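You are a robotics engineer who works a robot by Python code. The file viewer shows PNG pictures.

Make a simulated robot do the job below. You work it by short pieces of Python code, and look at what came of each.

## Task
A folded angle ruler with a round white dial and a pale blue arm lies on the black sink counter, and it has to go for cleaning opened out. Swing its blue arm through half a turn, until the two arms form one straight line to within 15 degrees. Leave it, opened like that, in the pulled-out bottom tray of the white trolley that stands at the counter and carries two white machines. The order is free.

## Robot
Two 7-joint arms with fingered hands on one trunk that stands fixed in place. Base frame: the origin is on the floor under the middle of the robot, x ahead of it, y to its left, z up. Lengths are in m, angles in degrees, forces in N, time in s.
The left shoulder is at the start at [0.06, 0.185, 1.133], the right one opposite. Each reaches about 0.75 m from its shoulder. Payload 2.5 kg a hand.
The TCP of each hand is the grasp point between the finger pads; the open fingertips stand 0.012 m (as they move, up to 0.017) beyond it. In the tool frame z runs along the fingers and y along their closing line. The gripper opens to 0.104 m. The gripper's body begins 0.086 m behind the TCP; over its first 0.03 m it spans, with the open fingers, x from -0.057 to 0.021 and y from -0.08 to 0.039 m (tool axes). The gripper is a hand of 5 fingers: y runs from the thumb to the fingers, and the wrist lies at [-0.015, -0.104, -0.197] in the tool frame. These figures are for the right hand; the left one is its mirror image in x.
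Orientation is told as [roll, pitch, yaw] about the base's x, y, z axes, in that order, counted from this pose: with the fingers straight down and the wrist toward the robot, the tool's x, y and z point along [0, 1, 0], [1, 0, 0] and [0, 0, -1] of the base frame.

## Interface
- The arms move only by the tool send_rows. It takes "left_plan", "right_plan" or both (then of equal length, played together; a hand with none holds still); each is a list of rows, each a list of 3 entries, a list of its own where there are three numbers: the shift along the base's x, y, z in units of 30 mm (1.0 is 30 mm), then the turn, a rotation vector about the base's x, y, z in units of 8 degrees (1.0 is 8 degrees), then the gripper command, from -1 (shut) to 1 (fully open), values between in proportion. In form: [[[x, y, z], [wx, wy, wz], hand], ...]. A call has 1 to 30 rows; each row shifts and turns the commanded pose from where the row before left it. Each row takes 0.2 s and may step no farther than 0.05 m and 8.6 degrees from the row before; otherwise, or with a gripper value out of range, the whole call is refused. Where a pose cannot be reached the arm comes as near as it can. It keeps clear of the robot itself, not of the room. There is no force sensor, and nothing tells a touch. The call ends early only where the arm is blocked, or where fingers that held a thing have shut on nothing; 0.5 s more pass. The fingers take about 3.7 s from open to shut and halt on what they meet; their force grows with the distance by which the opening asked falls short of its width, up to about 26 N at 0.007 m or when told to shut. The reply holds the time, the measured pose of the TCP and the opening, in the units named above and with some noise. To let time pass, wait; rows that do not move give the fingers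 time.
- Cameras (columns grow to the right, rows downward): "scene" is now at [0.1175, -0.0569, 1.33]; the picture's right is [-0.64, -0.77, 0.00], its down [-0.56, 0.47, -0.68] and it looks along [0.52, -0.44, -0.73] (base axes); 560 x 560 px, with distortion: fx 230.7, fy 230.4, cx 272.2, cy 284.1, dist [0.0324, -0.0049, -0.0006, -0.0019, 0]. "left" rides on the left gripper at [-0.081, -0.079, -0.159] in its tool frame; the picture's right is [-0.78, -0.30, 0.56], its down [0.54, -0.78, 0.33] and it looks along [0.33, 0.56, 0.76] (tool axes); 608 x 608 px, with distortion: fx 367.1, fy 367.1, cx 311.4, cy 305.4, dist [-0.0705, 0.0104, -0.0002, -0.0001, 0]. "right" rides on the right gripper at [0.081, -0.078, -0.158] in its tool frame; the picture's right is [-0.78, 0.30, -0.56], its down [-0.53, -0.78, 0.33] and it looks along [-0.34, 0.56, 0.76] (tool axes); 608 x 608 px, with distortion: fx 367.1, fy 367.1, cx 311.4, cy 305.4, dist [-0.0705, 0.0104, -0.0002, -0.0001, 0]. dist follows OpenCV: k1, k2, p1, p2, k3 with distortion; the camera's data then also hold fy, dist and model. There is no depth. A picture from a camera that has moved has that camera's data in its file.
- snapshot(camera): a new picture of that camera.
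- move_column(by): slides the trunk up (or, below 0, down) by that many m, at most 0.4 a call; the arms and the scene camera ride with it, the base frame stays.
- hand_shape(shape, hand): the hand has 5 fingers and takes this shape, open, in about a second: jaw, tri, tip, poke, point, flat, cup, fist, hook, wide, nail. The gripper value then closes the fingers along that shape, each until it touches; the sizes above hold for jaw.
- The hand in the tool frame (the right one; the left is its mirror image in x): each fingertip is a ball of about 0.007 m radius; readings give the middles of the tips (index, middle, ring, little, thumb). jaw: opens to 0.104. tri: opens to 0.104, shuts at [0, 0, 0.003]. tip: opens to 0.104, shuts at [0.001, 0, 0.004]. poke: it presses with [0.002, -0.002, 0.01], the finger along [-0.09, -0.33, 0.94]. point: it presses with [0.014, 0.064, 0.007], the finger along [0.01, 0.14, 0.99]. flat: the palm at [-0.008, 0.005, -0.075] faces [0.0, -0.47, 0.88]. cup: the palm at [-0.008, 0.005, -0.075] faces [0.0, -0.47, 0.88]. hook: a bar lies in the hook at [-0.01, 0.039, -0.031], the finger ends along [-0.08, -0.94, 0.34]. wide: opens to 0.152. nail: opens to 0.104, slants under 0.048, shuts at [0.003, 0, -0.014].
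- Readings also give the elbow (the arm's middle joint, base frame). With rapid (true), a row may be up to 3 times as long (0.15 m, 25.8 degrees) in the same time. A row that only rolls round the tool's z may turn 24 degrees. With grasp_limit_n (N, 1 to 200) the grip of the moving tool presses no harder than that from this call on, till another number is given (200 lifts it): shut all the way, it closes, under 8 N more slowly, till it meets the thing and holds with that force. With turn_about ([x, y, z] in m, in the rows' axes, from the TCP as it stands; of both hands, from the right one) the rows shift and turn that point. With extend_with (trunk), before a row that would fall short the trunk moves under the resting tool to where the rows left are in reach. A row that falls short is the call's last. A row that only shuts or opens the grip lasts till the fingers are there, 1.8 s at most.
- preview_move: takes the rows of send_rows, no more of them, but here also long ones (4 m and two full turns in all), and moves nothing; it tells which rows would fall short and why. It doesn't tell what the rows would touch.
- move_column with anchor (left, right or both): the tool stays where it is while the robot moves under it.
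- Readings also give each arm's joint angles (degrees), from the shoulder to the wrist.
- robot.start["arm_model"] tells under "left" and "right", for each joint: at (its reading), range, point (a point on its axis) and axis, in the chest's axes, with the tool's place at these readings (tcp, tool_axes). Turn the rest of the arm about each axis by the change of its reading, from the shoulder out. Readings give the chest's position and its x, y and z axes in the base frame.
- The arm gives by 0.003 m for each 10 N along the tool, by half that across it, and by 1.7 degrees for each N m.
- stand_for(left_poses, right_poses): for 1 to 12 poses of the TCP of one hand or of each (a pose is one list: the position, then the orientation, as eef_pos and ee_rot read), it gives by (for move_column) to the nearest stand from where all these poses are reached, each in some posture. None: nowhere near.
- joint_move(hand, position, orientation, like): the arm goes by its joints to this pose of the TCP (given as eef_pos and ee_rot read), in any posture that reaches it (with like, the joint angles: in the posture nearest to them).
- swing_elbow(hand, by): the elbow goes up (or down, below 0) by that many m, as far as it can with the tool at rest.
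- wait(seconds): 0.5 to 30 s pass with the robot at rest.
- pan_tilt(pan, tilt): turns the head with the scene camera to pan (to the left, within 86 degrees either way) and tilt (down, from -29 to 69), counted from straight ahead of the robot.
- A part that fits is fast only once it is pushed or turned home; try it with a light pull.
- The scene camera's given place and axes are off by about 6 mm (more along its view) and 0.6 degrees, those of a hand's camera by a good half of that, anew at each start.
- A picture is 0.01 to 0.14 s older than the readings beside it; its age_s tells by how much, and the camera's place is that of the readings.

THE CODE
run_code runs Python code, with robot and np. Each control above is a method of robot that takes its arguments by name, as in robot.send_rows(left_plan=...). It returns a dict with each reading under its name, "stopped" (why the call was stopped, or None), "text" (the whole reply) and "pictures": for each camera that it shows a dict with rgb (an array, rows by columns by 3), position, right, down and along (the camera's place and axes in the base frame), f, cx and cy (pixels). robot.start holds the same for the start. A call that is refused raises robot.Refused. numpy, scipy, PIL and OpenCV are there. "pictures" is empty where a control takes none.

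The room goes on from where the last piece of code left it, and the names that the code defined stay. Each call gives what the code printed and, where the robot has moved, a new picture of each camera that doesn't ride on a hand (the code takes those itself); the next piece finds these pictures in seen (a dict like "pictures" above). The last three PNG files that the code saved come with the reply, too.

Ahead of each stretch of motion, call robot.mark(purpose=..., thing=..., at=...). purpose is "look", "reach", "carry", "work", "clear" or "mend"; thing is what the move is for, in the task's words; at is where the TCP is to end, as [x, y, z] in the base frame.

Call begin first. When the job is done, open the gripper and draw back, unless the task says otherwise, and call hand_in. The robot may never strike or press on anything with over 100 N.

Request:
begin()

```text
The code runs in /workdir/runs/start0.
t: 0.0
left_eef_pos: [0.4723, -0.0564, 1.1648]
left_ee_rot: [-0.1, 0.1, 0.1]
left_finger_gap: 0.1037
left_shape: jaw
left_fingertips: [[-0.0063, 0.0585, 0.0029], [0.0118, 0.0584, 0.0043], [0.0276, 0.0601, 0.0], [0.0433, 0.0574, -0.0193], [-0.0003, -0.0589, 0.0017]]
left_joint angles: [115.6, 3.8, -72.9, 74.0, 74.2, -102.2, 66.9]
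left_elbow: [0.2996, 0.1828, 1.2522]
right_eef_pos: [0.2491, -0.3519, 1.1753]
right_ee_rot: [0.1, 0.1, -0.1]
right_finger_gap: 0.1036
right_shape: jaw
right_fingertips: [[0.0059, 0.0576, 0.0031], [-0.0113, 0.0586, 0.0043], [-0.0284, 0.0594, 0.0007], [-0.043, 0.0573, -0.0188], [-0.0002, -0.0593, 0.0024]]
right_joint angles: [67.3, 110.7, -10.4, 116.5, 115.8, -100.2, 21.5]
right_elbow: [-0.0139, -0.4397, 1.1877]
trunk travel left (down, up): [-0.688, 0.162]
chest position: [0.0031, -0.0031, 1.1341]
chest axes: [[1.0, -0.0002, -0.0025], [0.0002, 1.0, 0.0021], [0.0025, -0.0021, 1.0]]
head pan, tilt: [-40.0, 46.7]
at 0 s; pictures: scene
```

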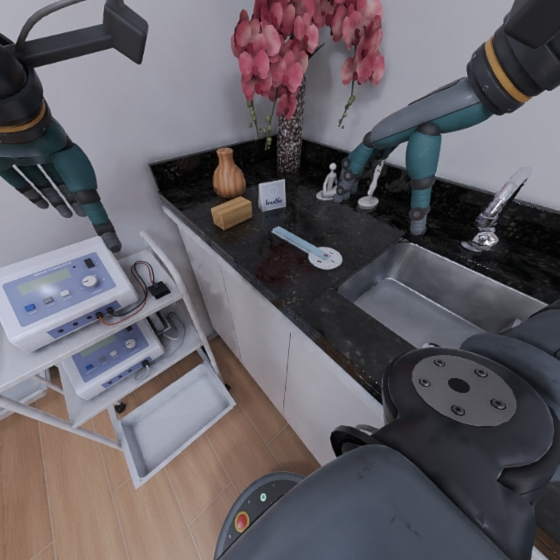

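```python
import numpy as np, cv2, json
from PIL import Image
s=robot.start
print(s.keys())
print(s['text'])
print(json.dumps(s['arm_model'],default=lambda o:o.tolist()))
P={}
for c in ['scene','left','right']:
    r=robot.snapshot(camera=c)
    p=r['pictures'][c]; P[c]=p
    print(c,{k:v for k,v in p.items() if k!='rgb'})
    im=Image.fromarray(p['rgb']); im=im.resize((im.width*2,im.height*2),Image.LANCZOS); im.save(c+'.png')
```

```text
dict_keys(['stopped', 'text', 't', 'left_eef_pos', 'left_ee_rot', 'left_finger_gap', 'left_shape', 'left_fingertips', 'left_joint angles', 'left_elbow', 'right_eef_pos', 'right_ee_rot', 'right_finger_gap', 'right_shape', 'right_fingertips', 'right_joint angles', 'right_elbow', 'trunk travel left (down, up)', 'chest position', 'chest axes', 'head pan, tilt', 'pictures', 'arm_model'])
t: 0.0
left_eef_pos: [0.4723, -0.0564, 1.1648]
left_ee_rot: [-0.1, 0.1, 0.1]
left_finger_gap: 0.1037
left_shape: jaw
left_fingertips: [[-0.0063, 0.0585, 0.0029], [0.0118, 0.0584, 0.0043], [0.0276, 0.0601, 0.0], [0.0433, 0.0574, -0.0193], [-0.0003, -0.0589, 0.0017]]
left_joint angles: [115.6, 3.8, -72.9, 74.0, 74.2, -102.2, 66.9]
left_elbow: [0.2996, 0.1828, 1.2522]
right_eef_pos: [0.2491, -0.3519, 1.1753]
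right_ee_rot: [0.1, 0.1, -0.1]
right_finger_gap: 0.1036
right_shape: jaw
right_fingertips: [[0.0059, 0.0576, 0.0031], [-0.0113, 0.0586, 0.0043], [-0.0284, 0.0594, 0.0007], [-0.043, 0.0573, -0.0188], [-0.0002, -0.0593, 0.0024]]
right_joint angles: [67.3, 110.7, -10.4, 116.5, 115.8, -100.2, 21.5]
right_elbow: [-0.0139, -0.4397, 1.1877]
trunk travel left (down, up): [-0.688, 0.162]
chest position: [0.0031, -0.0031, 1.1341]
chest axes: [[1.0, -0.0002, -0.0025], [0.0002, 1.0, 0.0021], [0.0025, -0.0021, 1.0]]
head pan, tilt: [-40.0, 46.7]
{"left": {"at": [115.64, 3.8, -72.86, 74.03, 74.24, -102.17, 66.93], "range": [[-66.0, 170.0], [-23.0, 147.0], [-147.0, 147.0], [2.0, 144.0], [-164.0, 164.0], [-115.0, 115.0], [-172.0, 172.0]], "point": [[0.0572, 0.1272, -0.0002], [0.0572, 0.1874, -0.0003], [0.1299, 0.1929, 0.0349], [0.2983, 0.1865, 0.1228], [0.3306, 0.1198, 0.1624], [0.3616, -0.0358, 0.2323], [0.3948, -0.0359, 0.1884]], "axis": [[0.0, -1.0, 0.0021], [-0.435, 0.0019, 0.9004], [-0.8984, -0.0673, -0.4339], [0.4333, -0.2959, -0.8513], [-0.1788, 0.8975, -0.403], [-0.7324, -0.395, -0.5546], [-0.6045, 0.0024, 0.7966]], "slides": [false, false, false, false, false, false, false], "tcp": [0.4667, -0.0515, 0.0354], "tool_axes": [[-0.0013, 1.0, -0.004], [1.0, 0.0013, 0.0034], [0.0034, -0.004, -1.0]]}, "right": {"at": [67.34, 110.7, -10.38, 116.54, 115.82, -100.22, 21.48], "range": [[-66.0, 170.0], [-23.0, 147.0], [-147.0, 147.0], [2.0, 144.0], [-164.0, 164.0], [-115.0, 115.0], [-172.0, 172.0]], "point": [[0.0572, -0.1224, 0.0004], [0.0572, -0.1826, 0.0005], [0.0307, -0.2583, 0.0116], [-0.0204, -0.4363, 0.0545], [0.0293, -0.424, 0.1211], [0.1372, -0.3612, 0.2414], [0.1705, -0.3613, 0.1976]], "axis": [[0.0, -1.0, 0.0021], [-0.383, -0.002, -0.9238], [-0.3266, -0.9351, 0.1374], [-0.7809, 0.3489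, 0.5181], [0.6222, 0.3624, 0.6939], [0.2912, -0.9299, 0.2245], [0.6048, -0.0029, -0.7964]], "slides": [false, false, false, false, false, false, false], "tcp": [0.2424, -0.3469, 0.0445], "tool_axes": [[0.0005, 1.0, -0.0033], [1.0, -0.0005, 0.0037], [0.0037, -0.0033, -1.0]]}}
scene {'position': array([ 0.1175, -0.0569,  1.33  ]), 'right': array([-0.6436, -0.7654,  0.    ]), 'down': array([-0.5588,  0.4699, -0.6834]), 'along': array([ 0.523 , -0.4398, -0.7301]), 'f': 230.7, 'cx': 272.2, 'cy': 284.1, 'fy': 230.4, 'dist': array([ 0.0324, -0.0049, -0.0006, -0.0019,  0.    ]), 'model': 'radial', 'age_s': 0.036}
left {'position': array([ 0.3954, -0.1388,  1.3245]), 'right': array([-0.2966, -0.7764, -0.556 ]), 'down': array([-0.7776,  0.5344, -0.3312]), 'along': array([ 0.5543,  0.3341, -0.7622]), 'f': 367.1, 'cx': 311.4, 'cy': 305.4, 'fy': 367.1, 'dist': array([-0.0705,  0.0104, -0.0002, -0.0001,  0.    ]), 'model': 'radial', 'age_s': 0.03}
right {'position': array([ 0.1702, -0.2699,  1.3333]), 'right': array([ 0.296 , -0.7774,  0.5549]), 'down': array([-0.7771, -0.5338, -0.3334]), 'along': array([ 0.5555, -0.3325, -0.7622]), 'f': 367.1, 'cx': 311.4, 'cy': 305.4, 'fy': 367.1, 'dist': array([-0.0705,  0.0104, -0.0002, -0.0001,  0.    ]), 'model': 'radial', 'age_s': 0.031}
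at 0 s; pictures: scene.png, left.png, right.png
```

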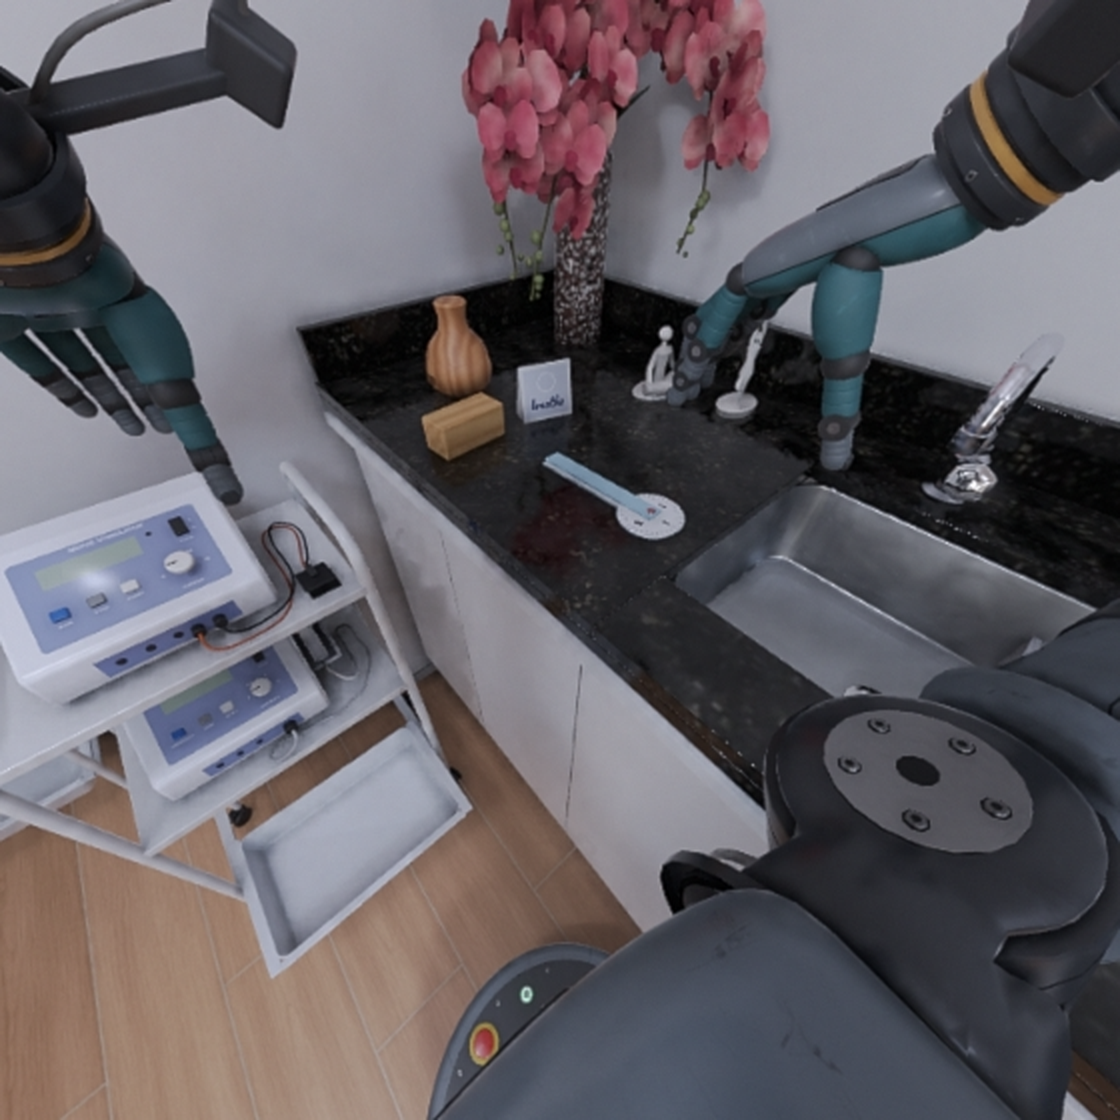

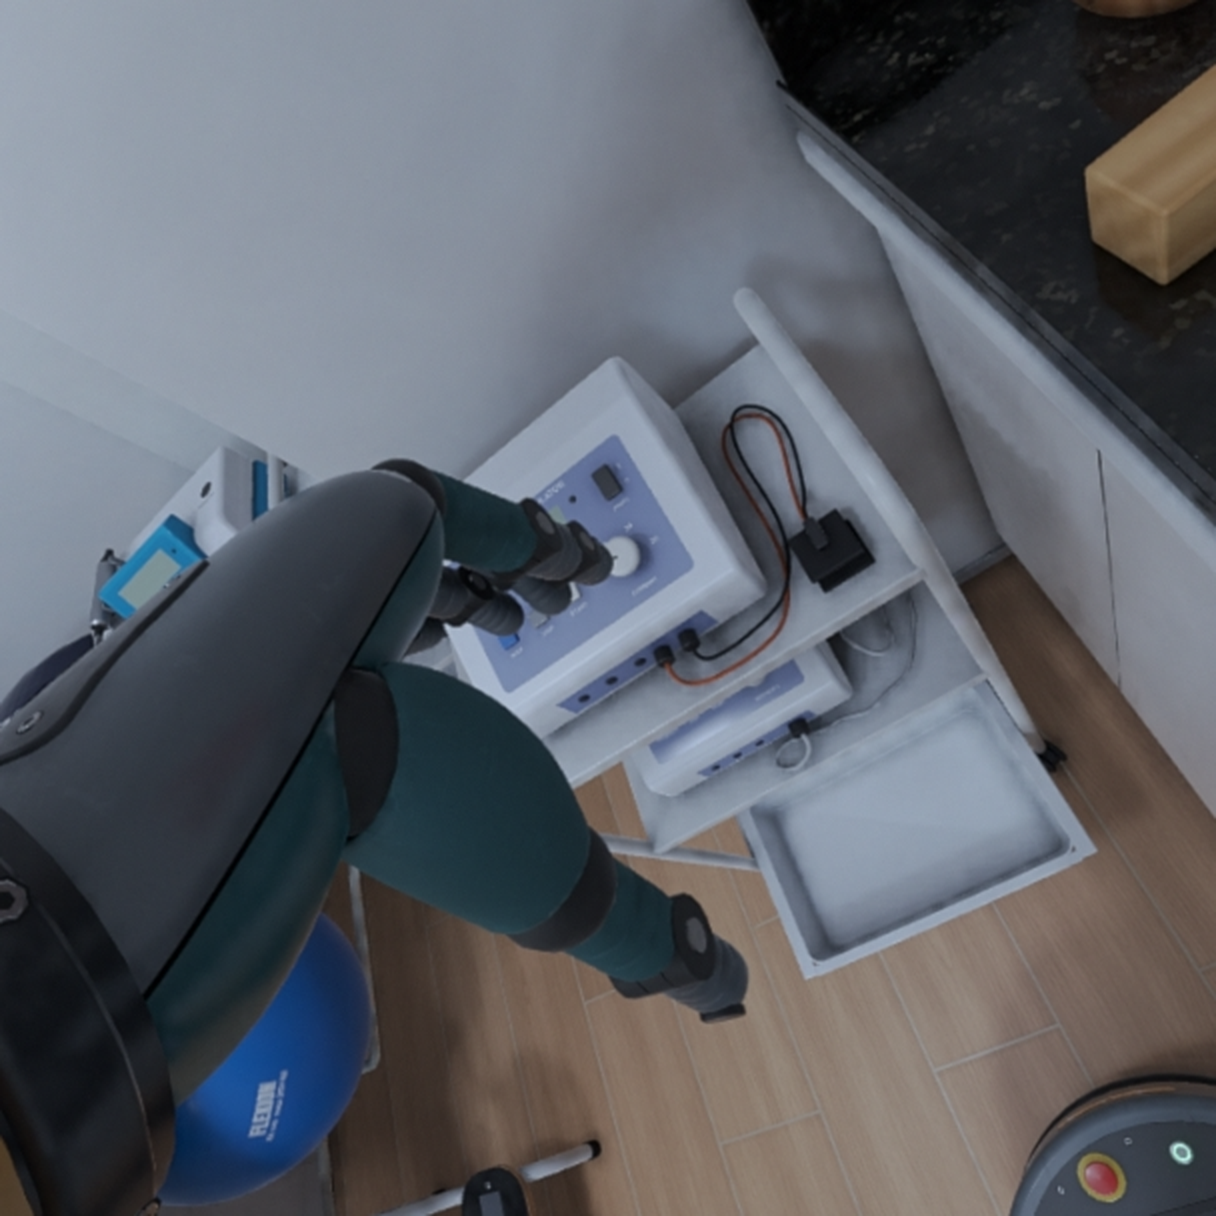

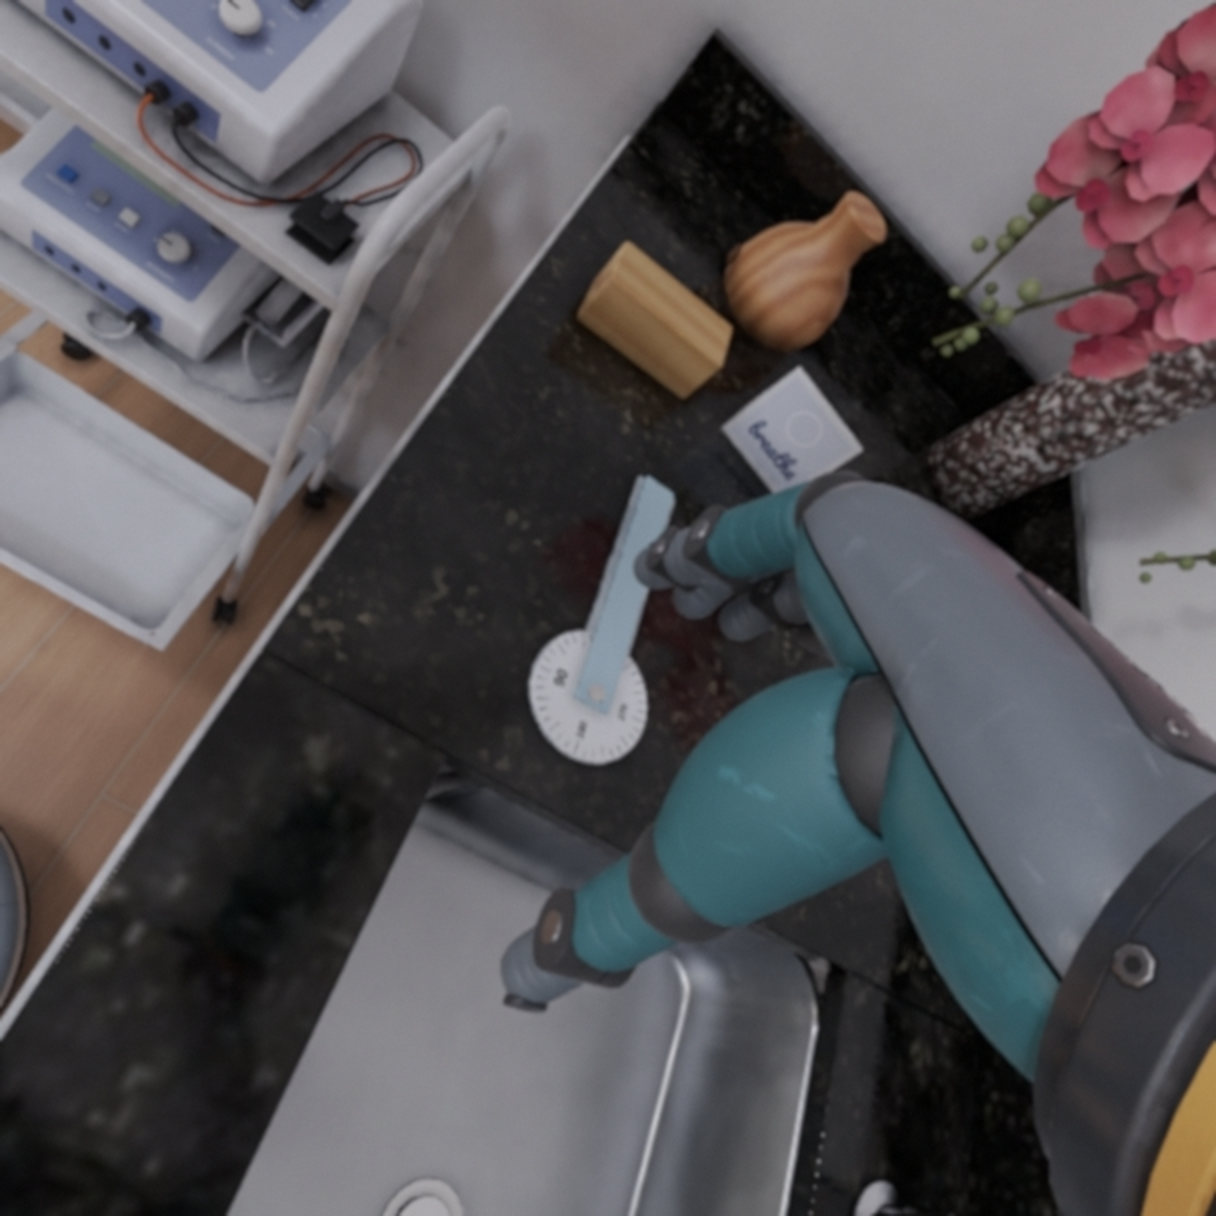

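```python
def ray(p,uv):
    K=np.array([[p['f'],0,p['cx']],[0,p['fy'],p['cy']],[0,0,1]])
    n=cv2.undistortPointsIter(np.array([[uv]],float),K,np.array(p['dist']),None,None,(3,100,1e-9))[0,0]
    d=n[0]*p['right']+n[1]*p['down']+p['along']
    return np.array(p['position']),d/np.linalg.norm(d)
def onz(p,uv,z):
    o,d=ray(p,uv); return o+d*(z-o[2])/d[2]
def tri(*obs):
    A=np.zeros((3,3));b=np.zeros(3);R=[]
    for p,uv in obs:
        o,d=ray(p,uv);M=np.eye(3)-np.outer(d,d);A+=M;b+=M@o;R.append((o,M))
    X=np.linalg.solve(A,b)
    return X,[round(float(np.linalg.norm(M@(X-o))),4) for o,M in R]
def proj(p,X):
    X=np.atleast_2d(np.array(X,float))-p['position']
    C=np.stack([X@p['right'],X@p['down'],X@p['along']],1)
    K=np.array([[p['f'],0,p['cx']],[0,p['fy'],p['cy']],[0,0,1]])
    return cv2.projectPoints(C,np.zeros(3),np.zeros(3),K,np.array(p['dist']))[0][:,0]
from PIL import ImageDraw
def crop(p,box,name,scale=None,pts=None,grid=10,gamma=1.0):
    x0,y0,x1,y1=box
    scale=scale or max(1,int(1100/max(x1-x0,y1-y0)))
    a=p['rgb']
    if gamma!=1: a=(255*(a/255.)**gamma).astype(np.uint8)
    im=Image.fromarray(a).crop(box).resize(((x1-x0)*scale,(y1-y0)*scale),Image.BICUBIC)
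    d=ImageDraw.Draw(im)
    for x in range((x0//grid+1)*grid,x1,grid):
        X=(x-x0+.5)*scale; d.line([X,0,X,8],fill=(255,255,0)); d.text((X+2,8),str(x),fill=(255,255,0))
    for y in range((y0//grid+1)*grid,y1,grid):
        Y=(y-y0+.5)*scale; d.line([0,Y,8,Y],fill=(255,255,0)); d.text((10,Y-5),str(y),fill=(255,255,0))
    if pts is not None:
        for u,v in pts:
            X=(u-x0+.5)*scale;Y=(v-y0+.5)*scale; d.ellipse([X-2,Y-2,X+2,Y+2],fill=(255,0,0))
    im.save(name); return scale
def avg(cam,n=6):
    ps=[robot.snapshot(camera=cam)['pictures'][cam] for _ in range(n)]
    p=dict(ps[-1]); p['rgb']=np.mean([q['rgb'].astype(float) for q in ps],0).round().astype(np.uint8)
    for k in ['position','right','down','along']: p[k]=np.mean([q[k] for q in ps],0)
    return p
for c in P: P[c]=avg(c)
print(crop(P['scene'],(260,210,360,290),'a.png'))
print(crop(P['right'],(230,220,380,400),'b.png'))
print(robot.snapshot(camera='scene')['text'])
```

```text
11
6
taken
at 0 s; pictures: a.png, b.png
```

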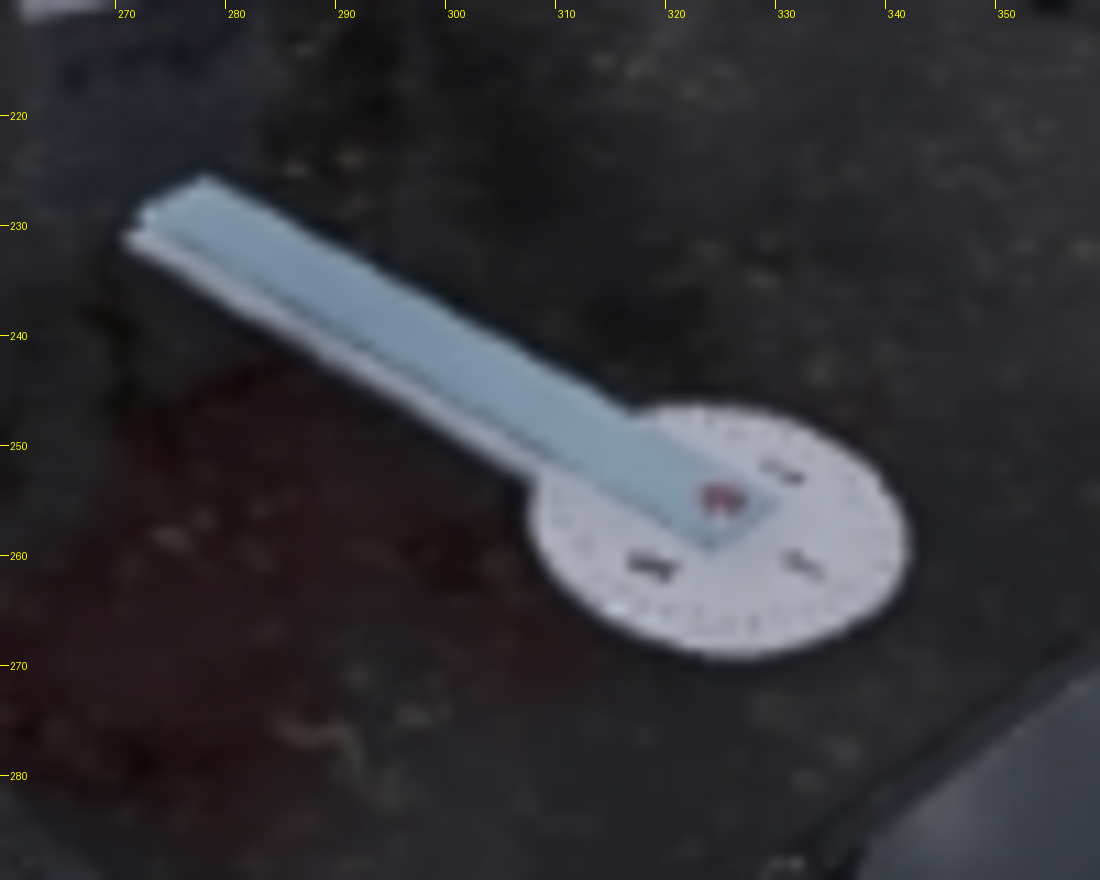

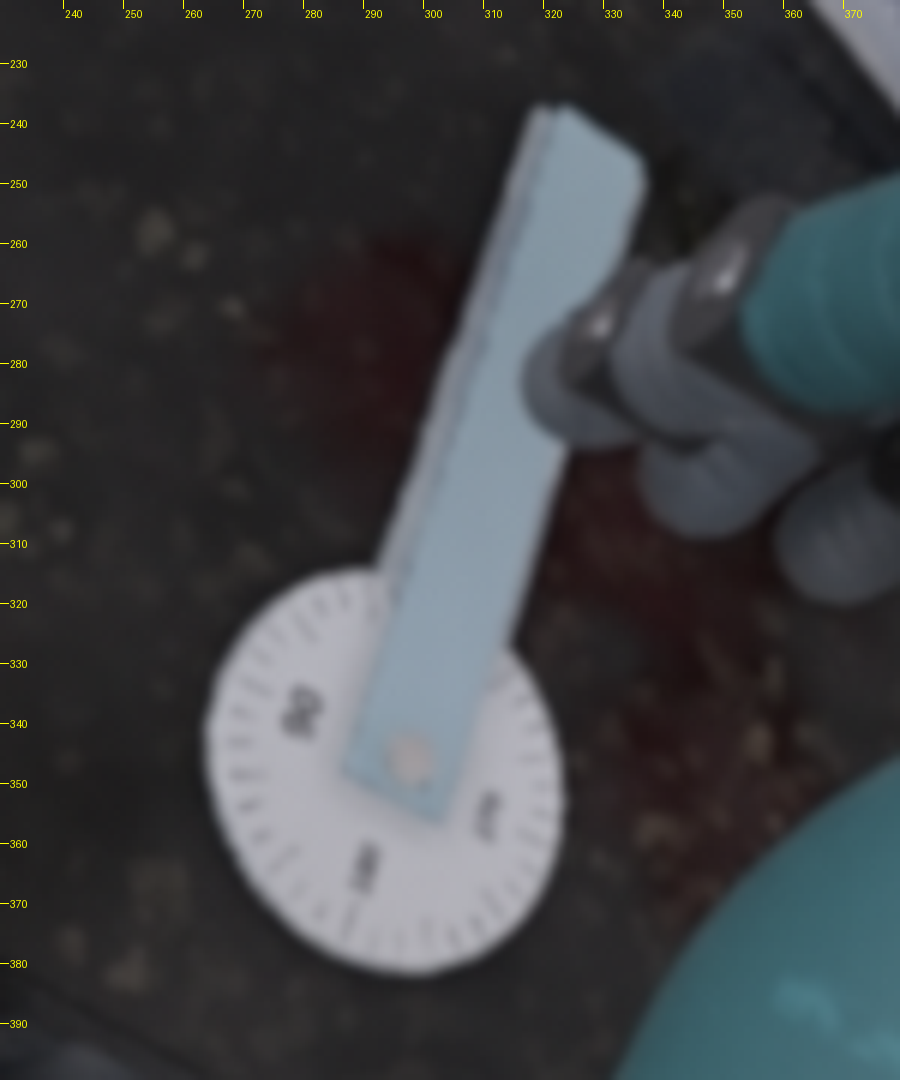

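```python
S,L,R=P['scene'],P['left'],P['right']
def c2(uv,box,sc): return (box[0]+uv[0]/sc-.5,box[1]+uv[1]/sc-.5)
a=lambda u,v:c2((u,v),(260,210),11); b=lambda u,v:c2((u,v),(230,220),6)
h=lambda u,v:(u/2-.5,v/2-.5)
np.set_printoptions(precision=4,suppress=True)
for n,x,y in [('rivet',a(722,498),b(409,758)),('90',a(652,566),b(302,712)),('180',a(802,564),b(366,868)),('270',a(783,471),b(488,816)),('bluecorner1',a(712,547),b(343,770)),('bluec2',a(782,502),b(443,824)),('whitetip',a(122,238),b(537,104)),('bluetip1',a(137,212),b(566,102)),('bluetip2',a(205,174),b(642,158))]:
    print(n,*tri((S,x),(R,y)))
print('tray FR',*tri((S,h(472,808)),(L,h(1096,852)),(R,h(163,649))))
print('tray FL',*tri((S,h(273,977)),(L,h(808,979))))
print('counter corner top',*tri((S,h(297,328)),(R,h(717,31))))
print('block top near-left',*tri((S,h(443,434)),(L,h(1166,213)),(R,h(580,316))))
print('card TL',*tri((S,h(517,368)),(R,h(800,367))))
print('card TR',*tri((S,h(570,359)),(R,h(862,449))))
print('card BL',*tri((S,h(524,422)),(R,h(724,428))))
crop(S,(90,330,260,500),'a.png');crop(L,(350,320,570,510),'b.png');crop(R,(0,140,200,340),'c.png')
```

```text
rivet [ 0.3655 -0.4269  0.9781] [0.0032, 0.0032]
90 [ 0.3647 -0.4049  0.9718] [0.0034, 0.0034]
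180 [ 0.3437 -0.4295  0.9718] [0.0028, 0.0028]
270 [ 0.367  -0.4504  0.9723] [0.0032, 0.0032]
bluecorner1 [ 0.3578 -0.4163  0.9747] [0.0027, 0.0027]
bluec2 [ 0.3597 -0.4412  0.9729] [0.0032, 0.0032]
whitetip [ 0.5379 -0.4011  0.9687] [0.0049, 0.0049]
bluetip1 [ 0.5372 -0.4052  0.9752] [0.0052, 0.0052]
bluetip2 [ 0.5382 -0.4288  0.9756] [0.0048, 0.0048]
tray FR [ 0.4755 -0.1369  0.2219] [0.0121, 0.0046, 0.0116]
tray FL [0.4817 0.3007 0.1625] [0.002, 0.002]
counter corner top [ 0.9876 -0.2661  1.0519] [0.0085, 0.0085]
block top near-left [ 0.6307 -0.3129  0.9973] [0.0037, 0.0153, 0.0171]
card TL [ 0.6666 -0.4619  1.0399] [0.0053, 0.0053]
card TR [ 0.6295 -0.5321  1.046 ] [0.0055, 0.0055]
card BL [ 0.6463 -0.455   0.9649] [0.0051, 0.0051]
at 0 s; pictures: a.png, b.png, c.png
```

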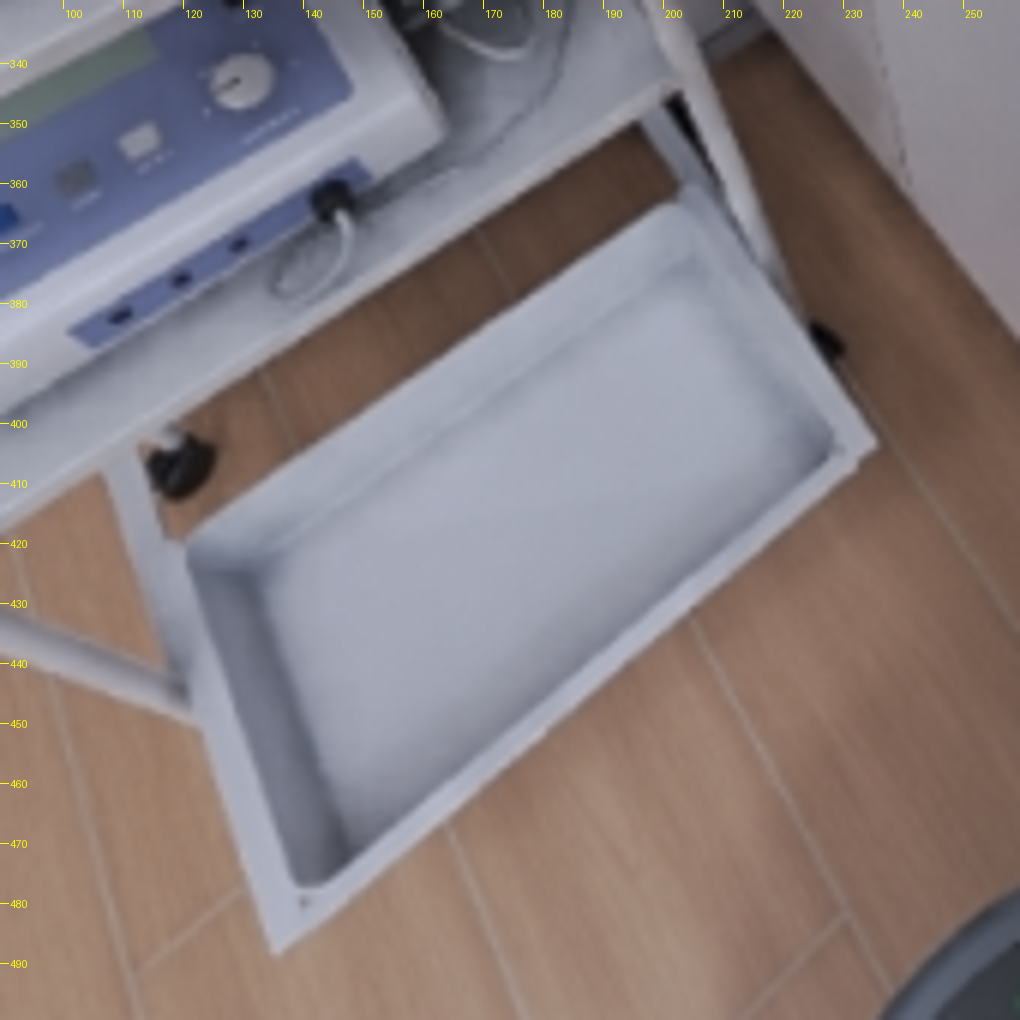

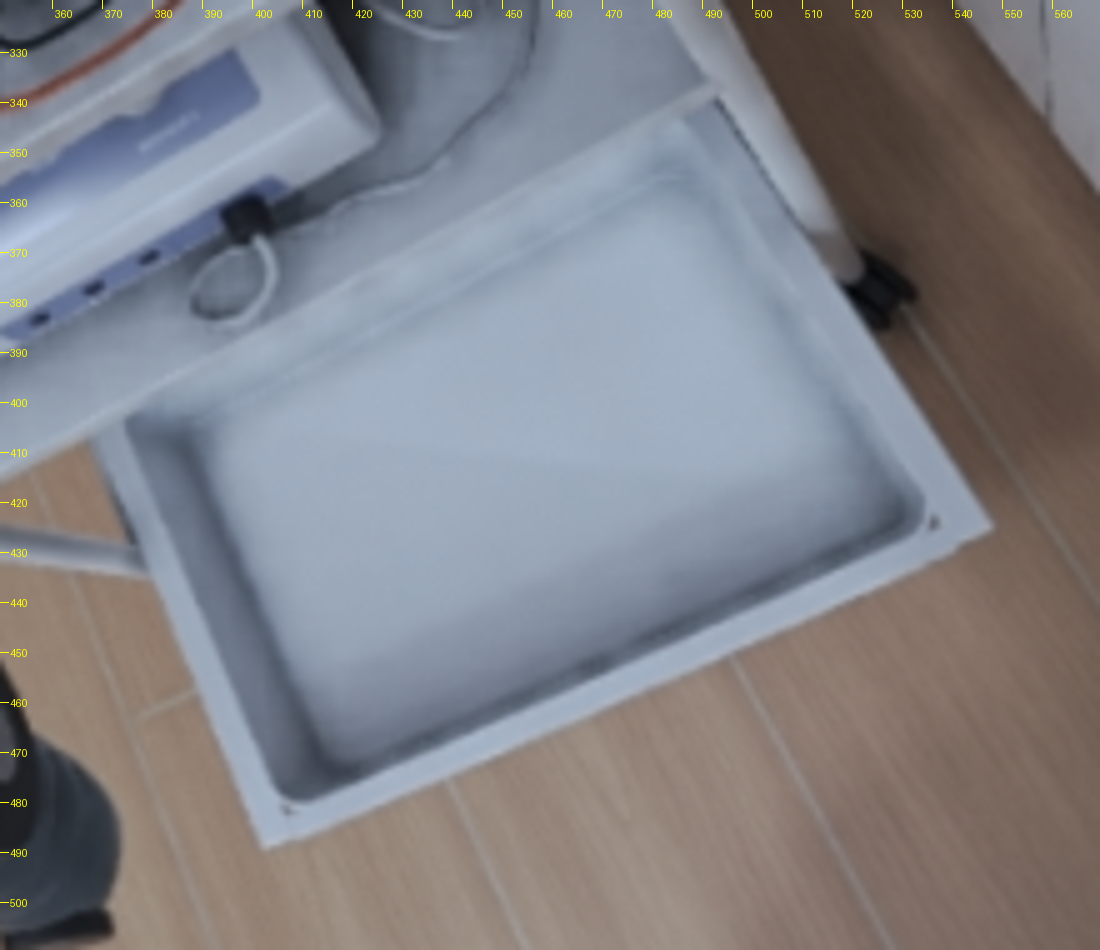

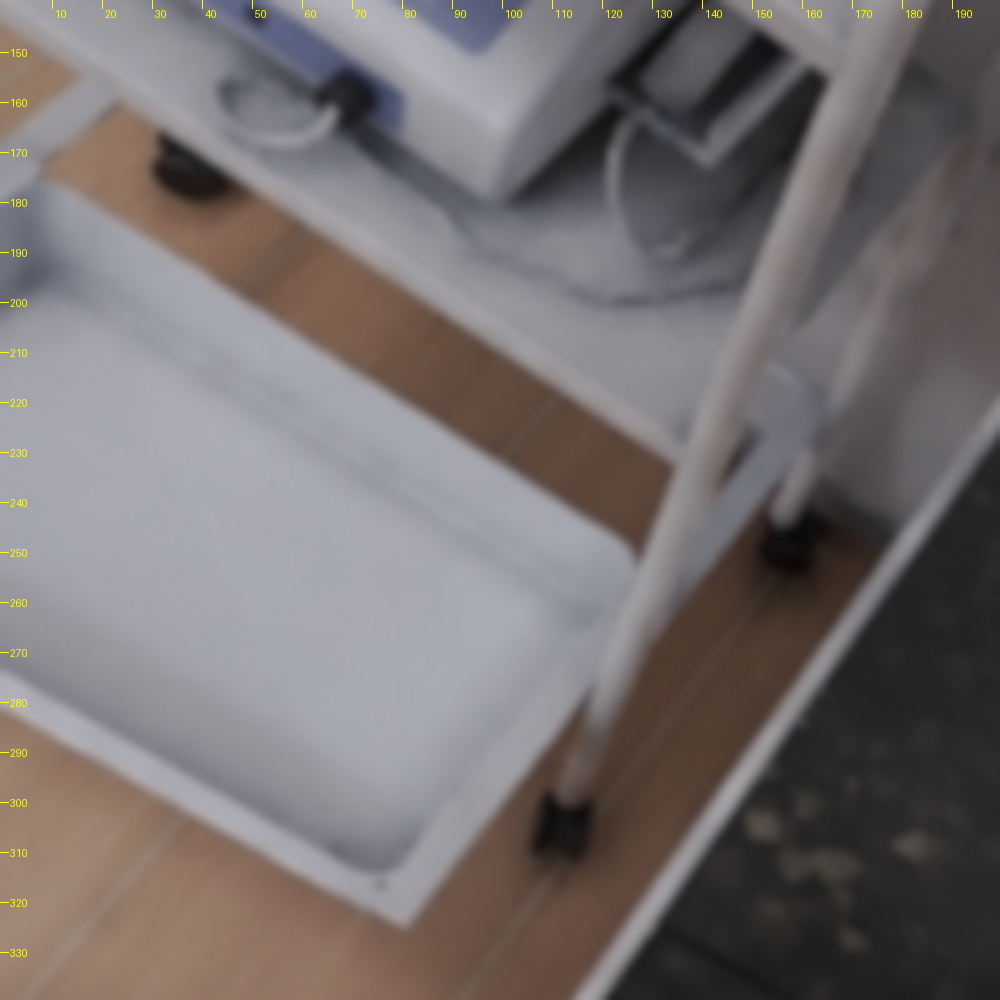

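```python
def ortho(p,z,xr,yr,res=0.001,name=None,gamma=0.6,grid=0.05):
    xs=np.arange(xr[1],xr[0],-res); ys=np.arange(yr[1],yr[0],-res)
    X,Y=np.meshgrid(xs,ys,indexing='ij')
    W=np.stack([X.ravel(),Y.ravel(),np.full(X.size,z)],1)-p['position']
    zc=W@p['along']; x=(W@p['right'])/zc; y=(W@p['down'])/zc
    k1,k2,p1,p2,k3=p['dist']; r2=x*x+y*y; f=1+k1*r2+k2*r2*r2
    u=p['f']*(x*f+2*p1*x*y+p2*(r2+2*x*x))+p['cx']; v=p['fy']*(y*f+p1*(r2+2*y*y)+2*p2*x*y)+p['cy']
    u[(zc<=0)|(r2>3.5)]=-10
    im=cv2.remap(p['rgb'],u.reshape(X.shape).astype(np.float32),v.reshape(X.shape).astype(np.float32),cv2.INTER_CUBIC)
    if name:
        I=Image.fromarray((255*(im/255.)**gamma).astype(np.uint8)); d=ImageDraw.Draw(I)
        for gx in np.arange(np.ceil(xr[0]/grid)*grid,xr[1],grid):
            r=(xr[1]-gx)/res; d.text((0,r),'x%.3f'%gx,fill=(255,255,0))
            for gy in np.arange(np.ceil(yr[0]/grid)*grid,yr[1],grid):
                c=(yr[1]-gy)/res; d.line([c-2,r,c+2,r],fill=(0,255,0)); d.line([c,r-2,c,r+2],fill=(0,255,0))
        for gy in np.arange(np.ceil(yr[0]/grid)*grid,yr[1],grid): d.text(((yr[1]-gy)/res,0),'%.3f'%gy,fill=(255,255,0))
        I.save(name)
    return im
ortho(S,0.968,(-0.15,1.05),(-0.95,-0.1),name='a.png');ortho(R,0.968,(-0.15,1.05),(-0.95,-0.1),name='b.png');ortho(L,0.968,(-0.15,1.05),(-0.95,-0.1),name='c.png');
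```

```text
at 0 s; pictures: a.png, b.png, c.png
```

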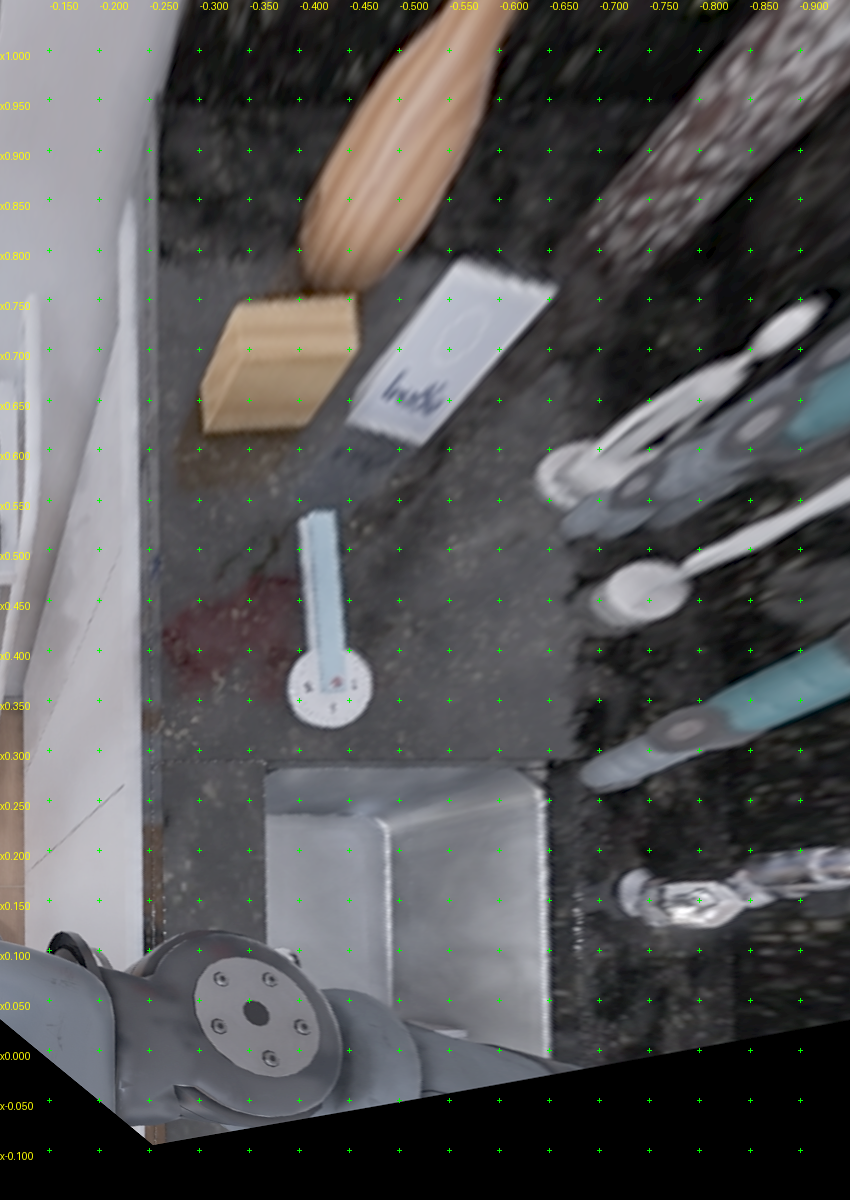

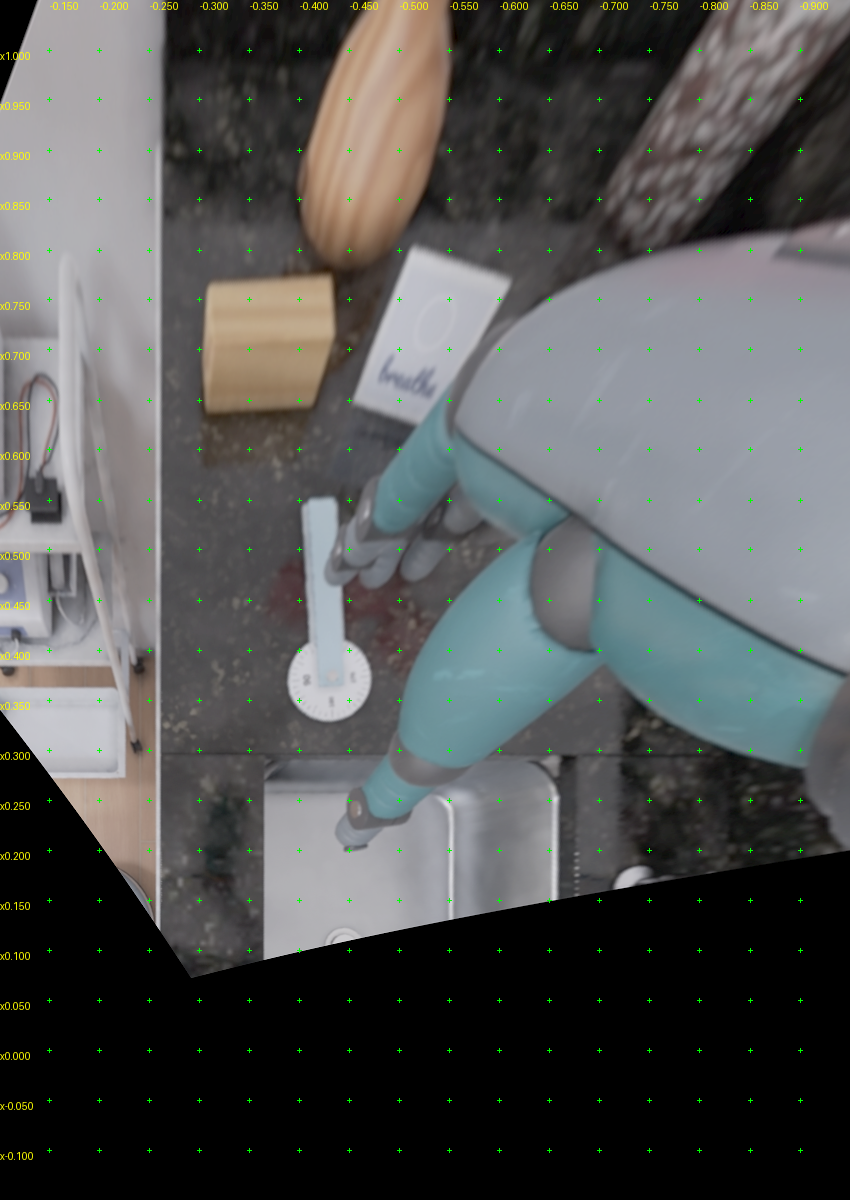

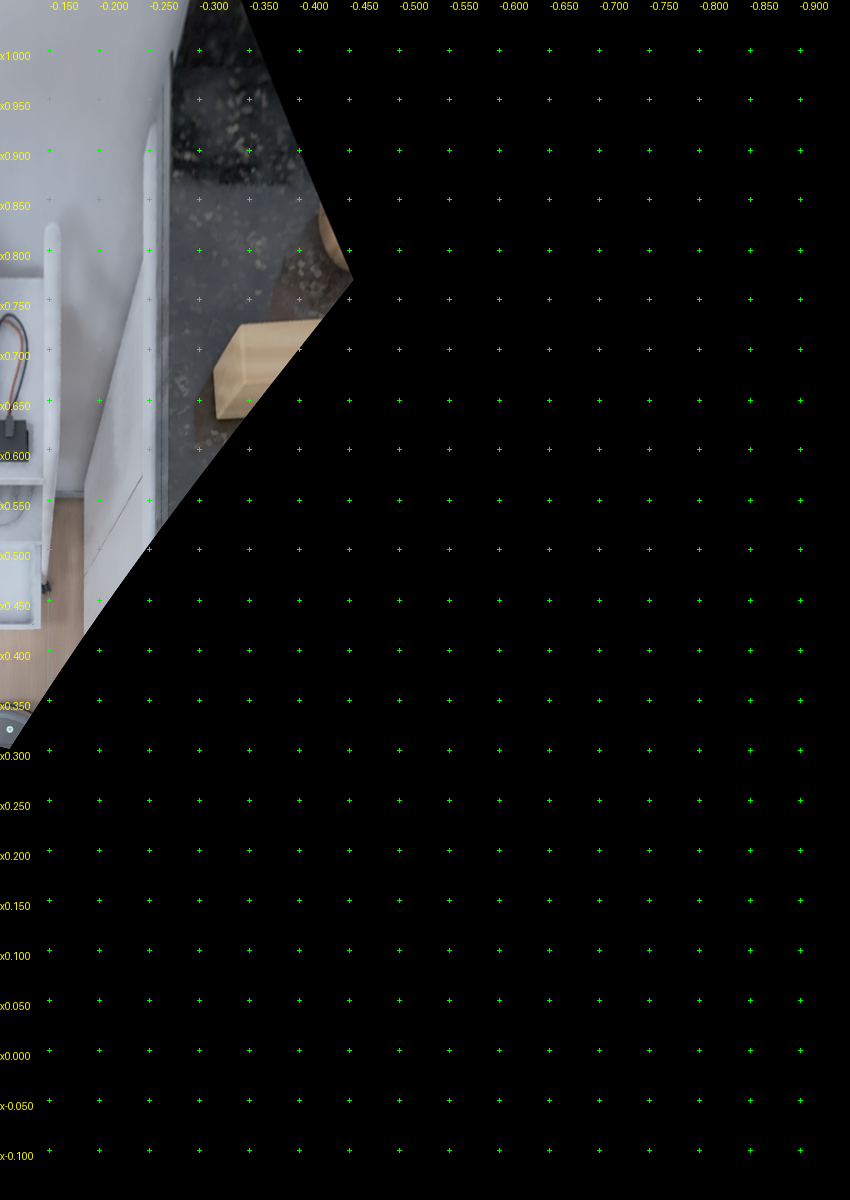

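```python
from scipy.spatial.transform import Rotation as Rot, Slerp
from scipy.optimize import least_squares
R0=np.array([[0,1,0],[1,0,0],[0,0,-1.]]).T
def rpy2R(rpy): return Rot.from_euler('xyz',rpy,degrees=True).as_matrix()@R0
def R2rpy(M): return Rot.from_matrix(M@R0.T).as_euler('xyz',degrees=True)
AM=s['arm_model']
def fk(side,q,chest=None,cax=None):
    m=AM[side]; chest=np.array(s['chest position'] if chest is None else chest); C=np.array(s['chest axes'] if cax is None else cax).T
    Rr=np.eye(3);t=np.zeros(3);pts=[];axs=[]
    for i in range(7):
        p=np.array(m['point'][i]);ax=np.array(m['axis'][i]);ax=ax/np.linalg.norm(ax)
        pts.append(Rr@p+t);axs.append(Rr@ax)
        Q=Rot.from_rotvec(ax*np.radians(q[i]-m['at'][i])).as_matrix()
        t=t+Rr@(p-Q@p);Rr=Rr@Q
    tcp=Rr@np.array(m['tcp'])+t; T=Rr@np.array(m['tool_axes']).T
    return chest+C@tcp,C@T,np.array([chest+C@p for p in pts]),np.array([C@x for x in axs])
def ik(side,pos,M,q0,chest=None,w=1e-4):
    rg=np.array(AM[side]['range']);q0=np.clip(q0,rg[:,0]+.1,rg[:,1]-.1)
    def f(q):
        p,T,_,_=fk(side,q,chest)
        return np.r_[(p-pos),0.3*Rot.from_matrix(T@M.T).as_rotvec(),w*np.radians(q-q0)]
    r=least_squares(f,q0,bounds=(rg[:,0],rg[:,1]))
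    return r.x,np.linalg.norm(r.fun[:6])
for sd in ['left','right']:
    p,T,pts,_=fk(sd,s[sd+'_joint angles']);print(p,R2rpy(T));print(pts, np.linalg.norm(pts[3]-pts[1]),np.linalg.norm(pts[5]-pts[3]), T.T@(pts[5]-p))
    for e in [2,10,20,30,40]:
        q=np.array(s[sd+'_joint angles']);q[3]=e;pts=fk(sd,q)[2];print(e,np.linalg.norm(pts[5]-pts[1]))
help(robot.send_rows);help(robot.preview_move);help(robot.stand_for);print([x for x in dir(robot) if not x.startswith('_')])
```

```text
[ 0.4702 -0.0544  1.1678] [-0.0384 -0.0243  0.1146]
[[ 0.0603  0.1241  1.134 ]
 [ 0.0603  0.1843  1.1341]
 [ 0.1332  0.1897  1.169 ]
 [ 0.3018  0.1831  1.2564]
 [ 0.3343  0.1163  1.2957]
 [ 0.3656 -0.0395  1.3651]
 [ 0.3987 -0.0394  1.3211]] 0.27071051238748994 0.2557634296517138 [ 0.015  -0.1044 -0.1973]
2 0.5255645551351131
10 0.5264420661665896
20 0.5239358282198612
30 0.5174453795904329
40 0.5070202353857992
[ 0.2457 -0.3503  1.1772] [-0.0257 -0.0497 -0.0891]
[[ 0.0603 -0.1255  1.1341]
 [ 0.0603 -0.1857  1.1341]
 [ 0.0338 -0.2614  1.1451]
 [-0.0172 -0.4395  1.1878]
 [ 0.0327 -0.4274  1.2543]
 [ 0.1411 -0.365   1.3744]
 [ 0.1742 -0.365   1.3305]] 0.2707426473070605 0.2557534921621499 [-0.015  -0.1045 -0.1972]
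2 0.5255909820044632
10 0.5264626560677611
20 0.5239490425337212
30 0.5174511842065319
40 0.5070186517199248
Help on function call in module __main__:

call(**given)

Help on function call in module __main__:

call(**given)

Help on function call in module __main__:

call(**given)

['Refused', 'start']
at 0 s; pictures: none, as the robot has not moved
```

```python
qr=np.array(s['right_joint angles']);ql=np.array(s['left_joint angles'])
for nm,pos,rpy in [('h0',[.365,-.458,.982],[0,0,0]),('h0lean',[.365,-.458,.982],[25,0,0]),('h45',[.365,-.458,.982],[0,0,45]),('h60',[.365,-.458,.982],[0,0,60]),('h75',[.365,-.458,.982],[0,0,75]),('h90',[.365,-.458,.982],[0,0,93]),('p90',[.35,-.43,.98],[0,0,93]),('p-90',[.35,-.43,.98],[0,0,-87])]:
    q,e=ik('right',pos,rpy2R(rpy),qr);pts=fk('right',q)[2];print(nm,q.round(0),round(e,4),pts[3],pts[5])
print('statue2 base',onz(S,h(736,405),.975),'statue1',onz(S,h(655,390),.97),'tap',onz(S,h(965,485),.97))
for z in [1.05,1.1,1.15,1.2]: print('tap top',onz(S,h(1052,340),z),'buds',onz(S,h(680,252),z))
print('bud',*tri((S,h(532,300)),(R,h(938,342))),*tri((S,h(515,277)),(R,h(955,293))))
crop(S,(300,60,560,280),'a.png',grid=20,gamma=.7)
```

```text
h0 [ 56. 109. -56. 105. 102. -51.  -2.] 0.0 [ 0.0062 -0.4462  1.1842] [ 0.2605 -0.473   1.1792]
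h0lean [ 57. 104. -62.  83. 134. -60. -22.] 0.0 [ 0.0265 -0.4524  1.1665] [ 0.2605 -0.5549  1.1544]
h45 [ 49.  95. -43.  78. 124. -78. -62.] 0.0 [ 0.0626 -0.4559  1.1513] [ 0.3017 -0.5424  1.1792]
h60 [ 42.  83. -24.  68. 115. -96. -73.] 0.0 [ 0.0998 -0.453   1.1176] [ 0.3257 -0.5559  1.1792]
h75 [  56.   73.  -26.   58.  104. -112.  -86.] 0.0 [ 0.141  -0.442   1.1008] [ 0.3523 -0.5628  1.1792]
h90 [  90.   71.  -76.   46.  116. -115. -108.] 0.0 [ 0.1671 -0.4345  1.139 ] [ 0.3853 -0.5615  1.1792]
p90 [  64.   75.  -42.   63.  112. -115.  -96.] 0.0 [ 0.1404 -0.4433  1.1108] [ 0.3703 -0.5335  1.1772]
p-90 [  94.   84.  -84.  117.   60. -115.  111.] 0.0 [ 0.1099 -0.4518  1.1393] [ 0.3296 -0.3265  1.1773]
statue2 base [ 0.449  -0.7253  0.975 ] statue1 [ 0.5708 -0.6768  0.97  ] tap [ 0.146  -0.7716  0.97  ]
tap top [ 0.1911 -1.0916  1.05  ] buds [ 0.8678 -1.0824  1.05  ]
tap top [ 0.1779 -0.9068  1.1   ] buds [ 0.7338 -0.8992  1.1   ]
tap top [ 0.1648 -0.7221  1.15  ] buds [ 0.5998 -0.7161  1.15  ]
tap top [ 0.1517 -0.5373  1.2   ] buds [ 0.4658 -0.533   1.2   ]
bud [ 0.726  -0.5402  1.1014] [0.0072, 0.0072] [ 0.7374 -0.5193  1.1319] [0.0067, 0.0067]
at 0 s; pictures: a.png
```

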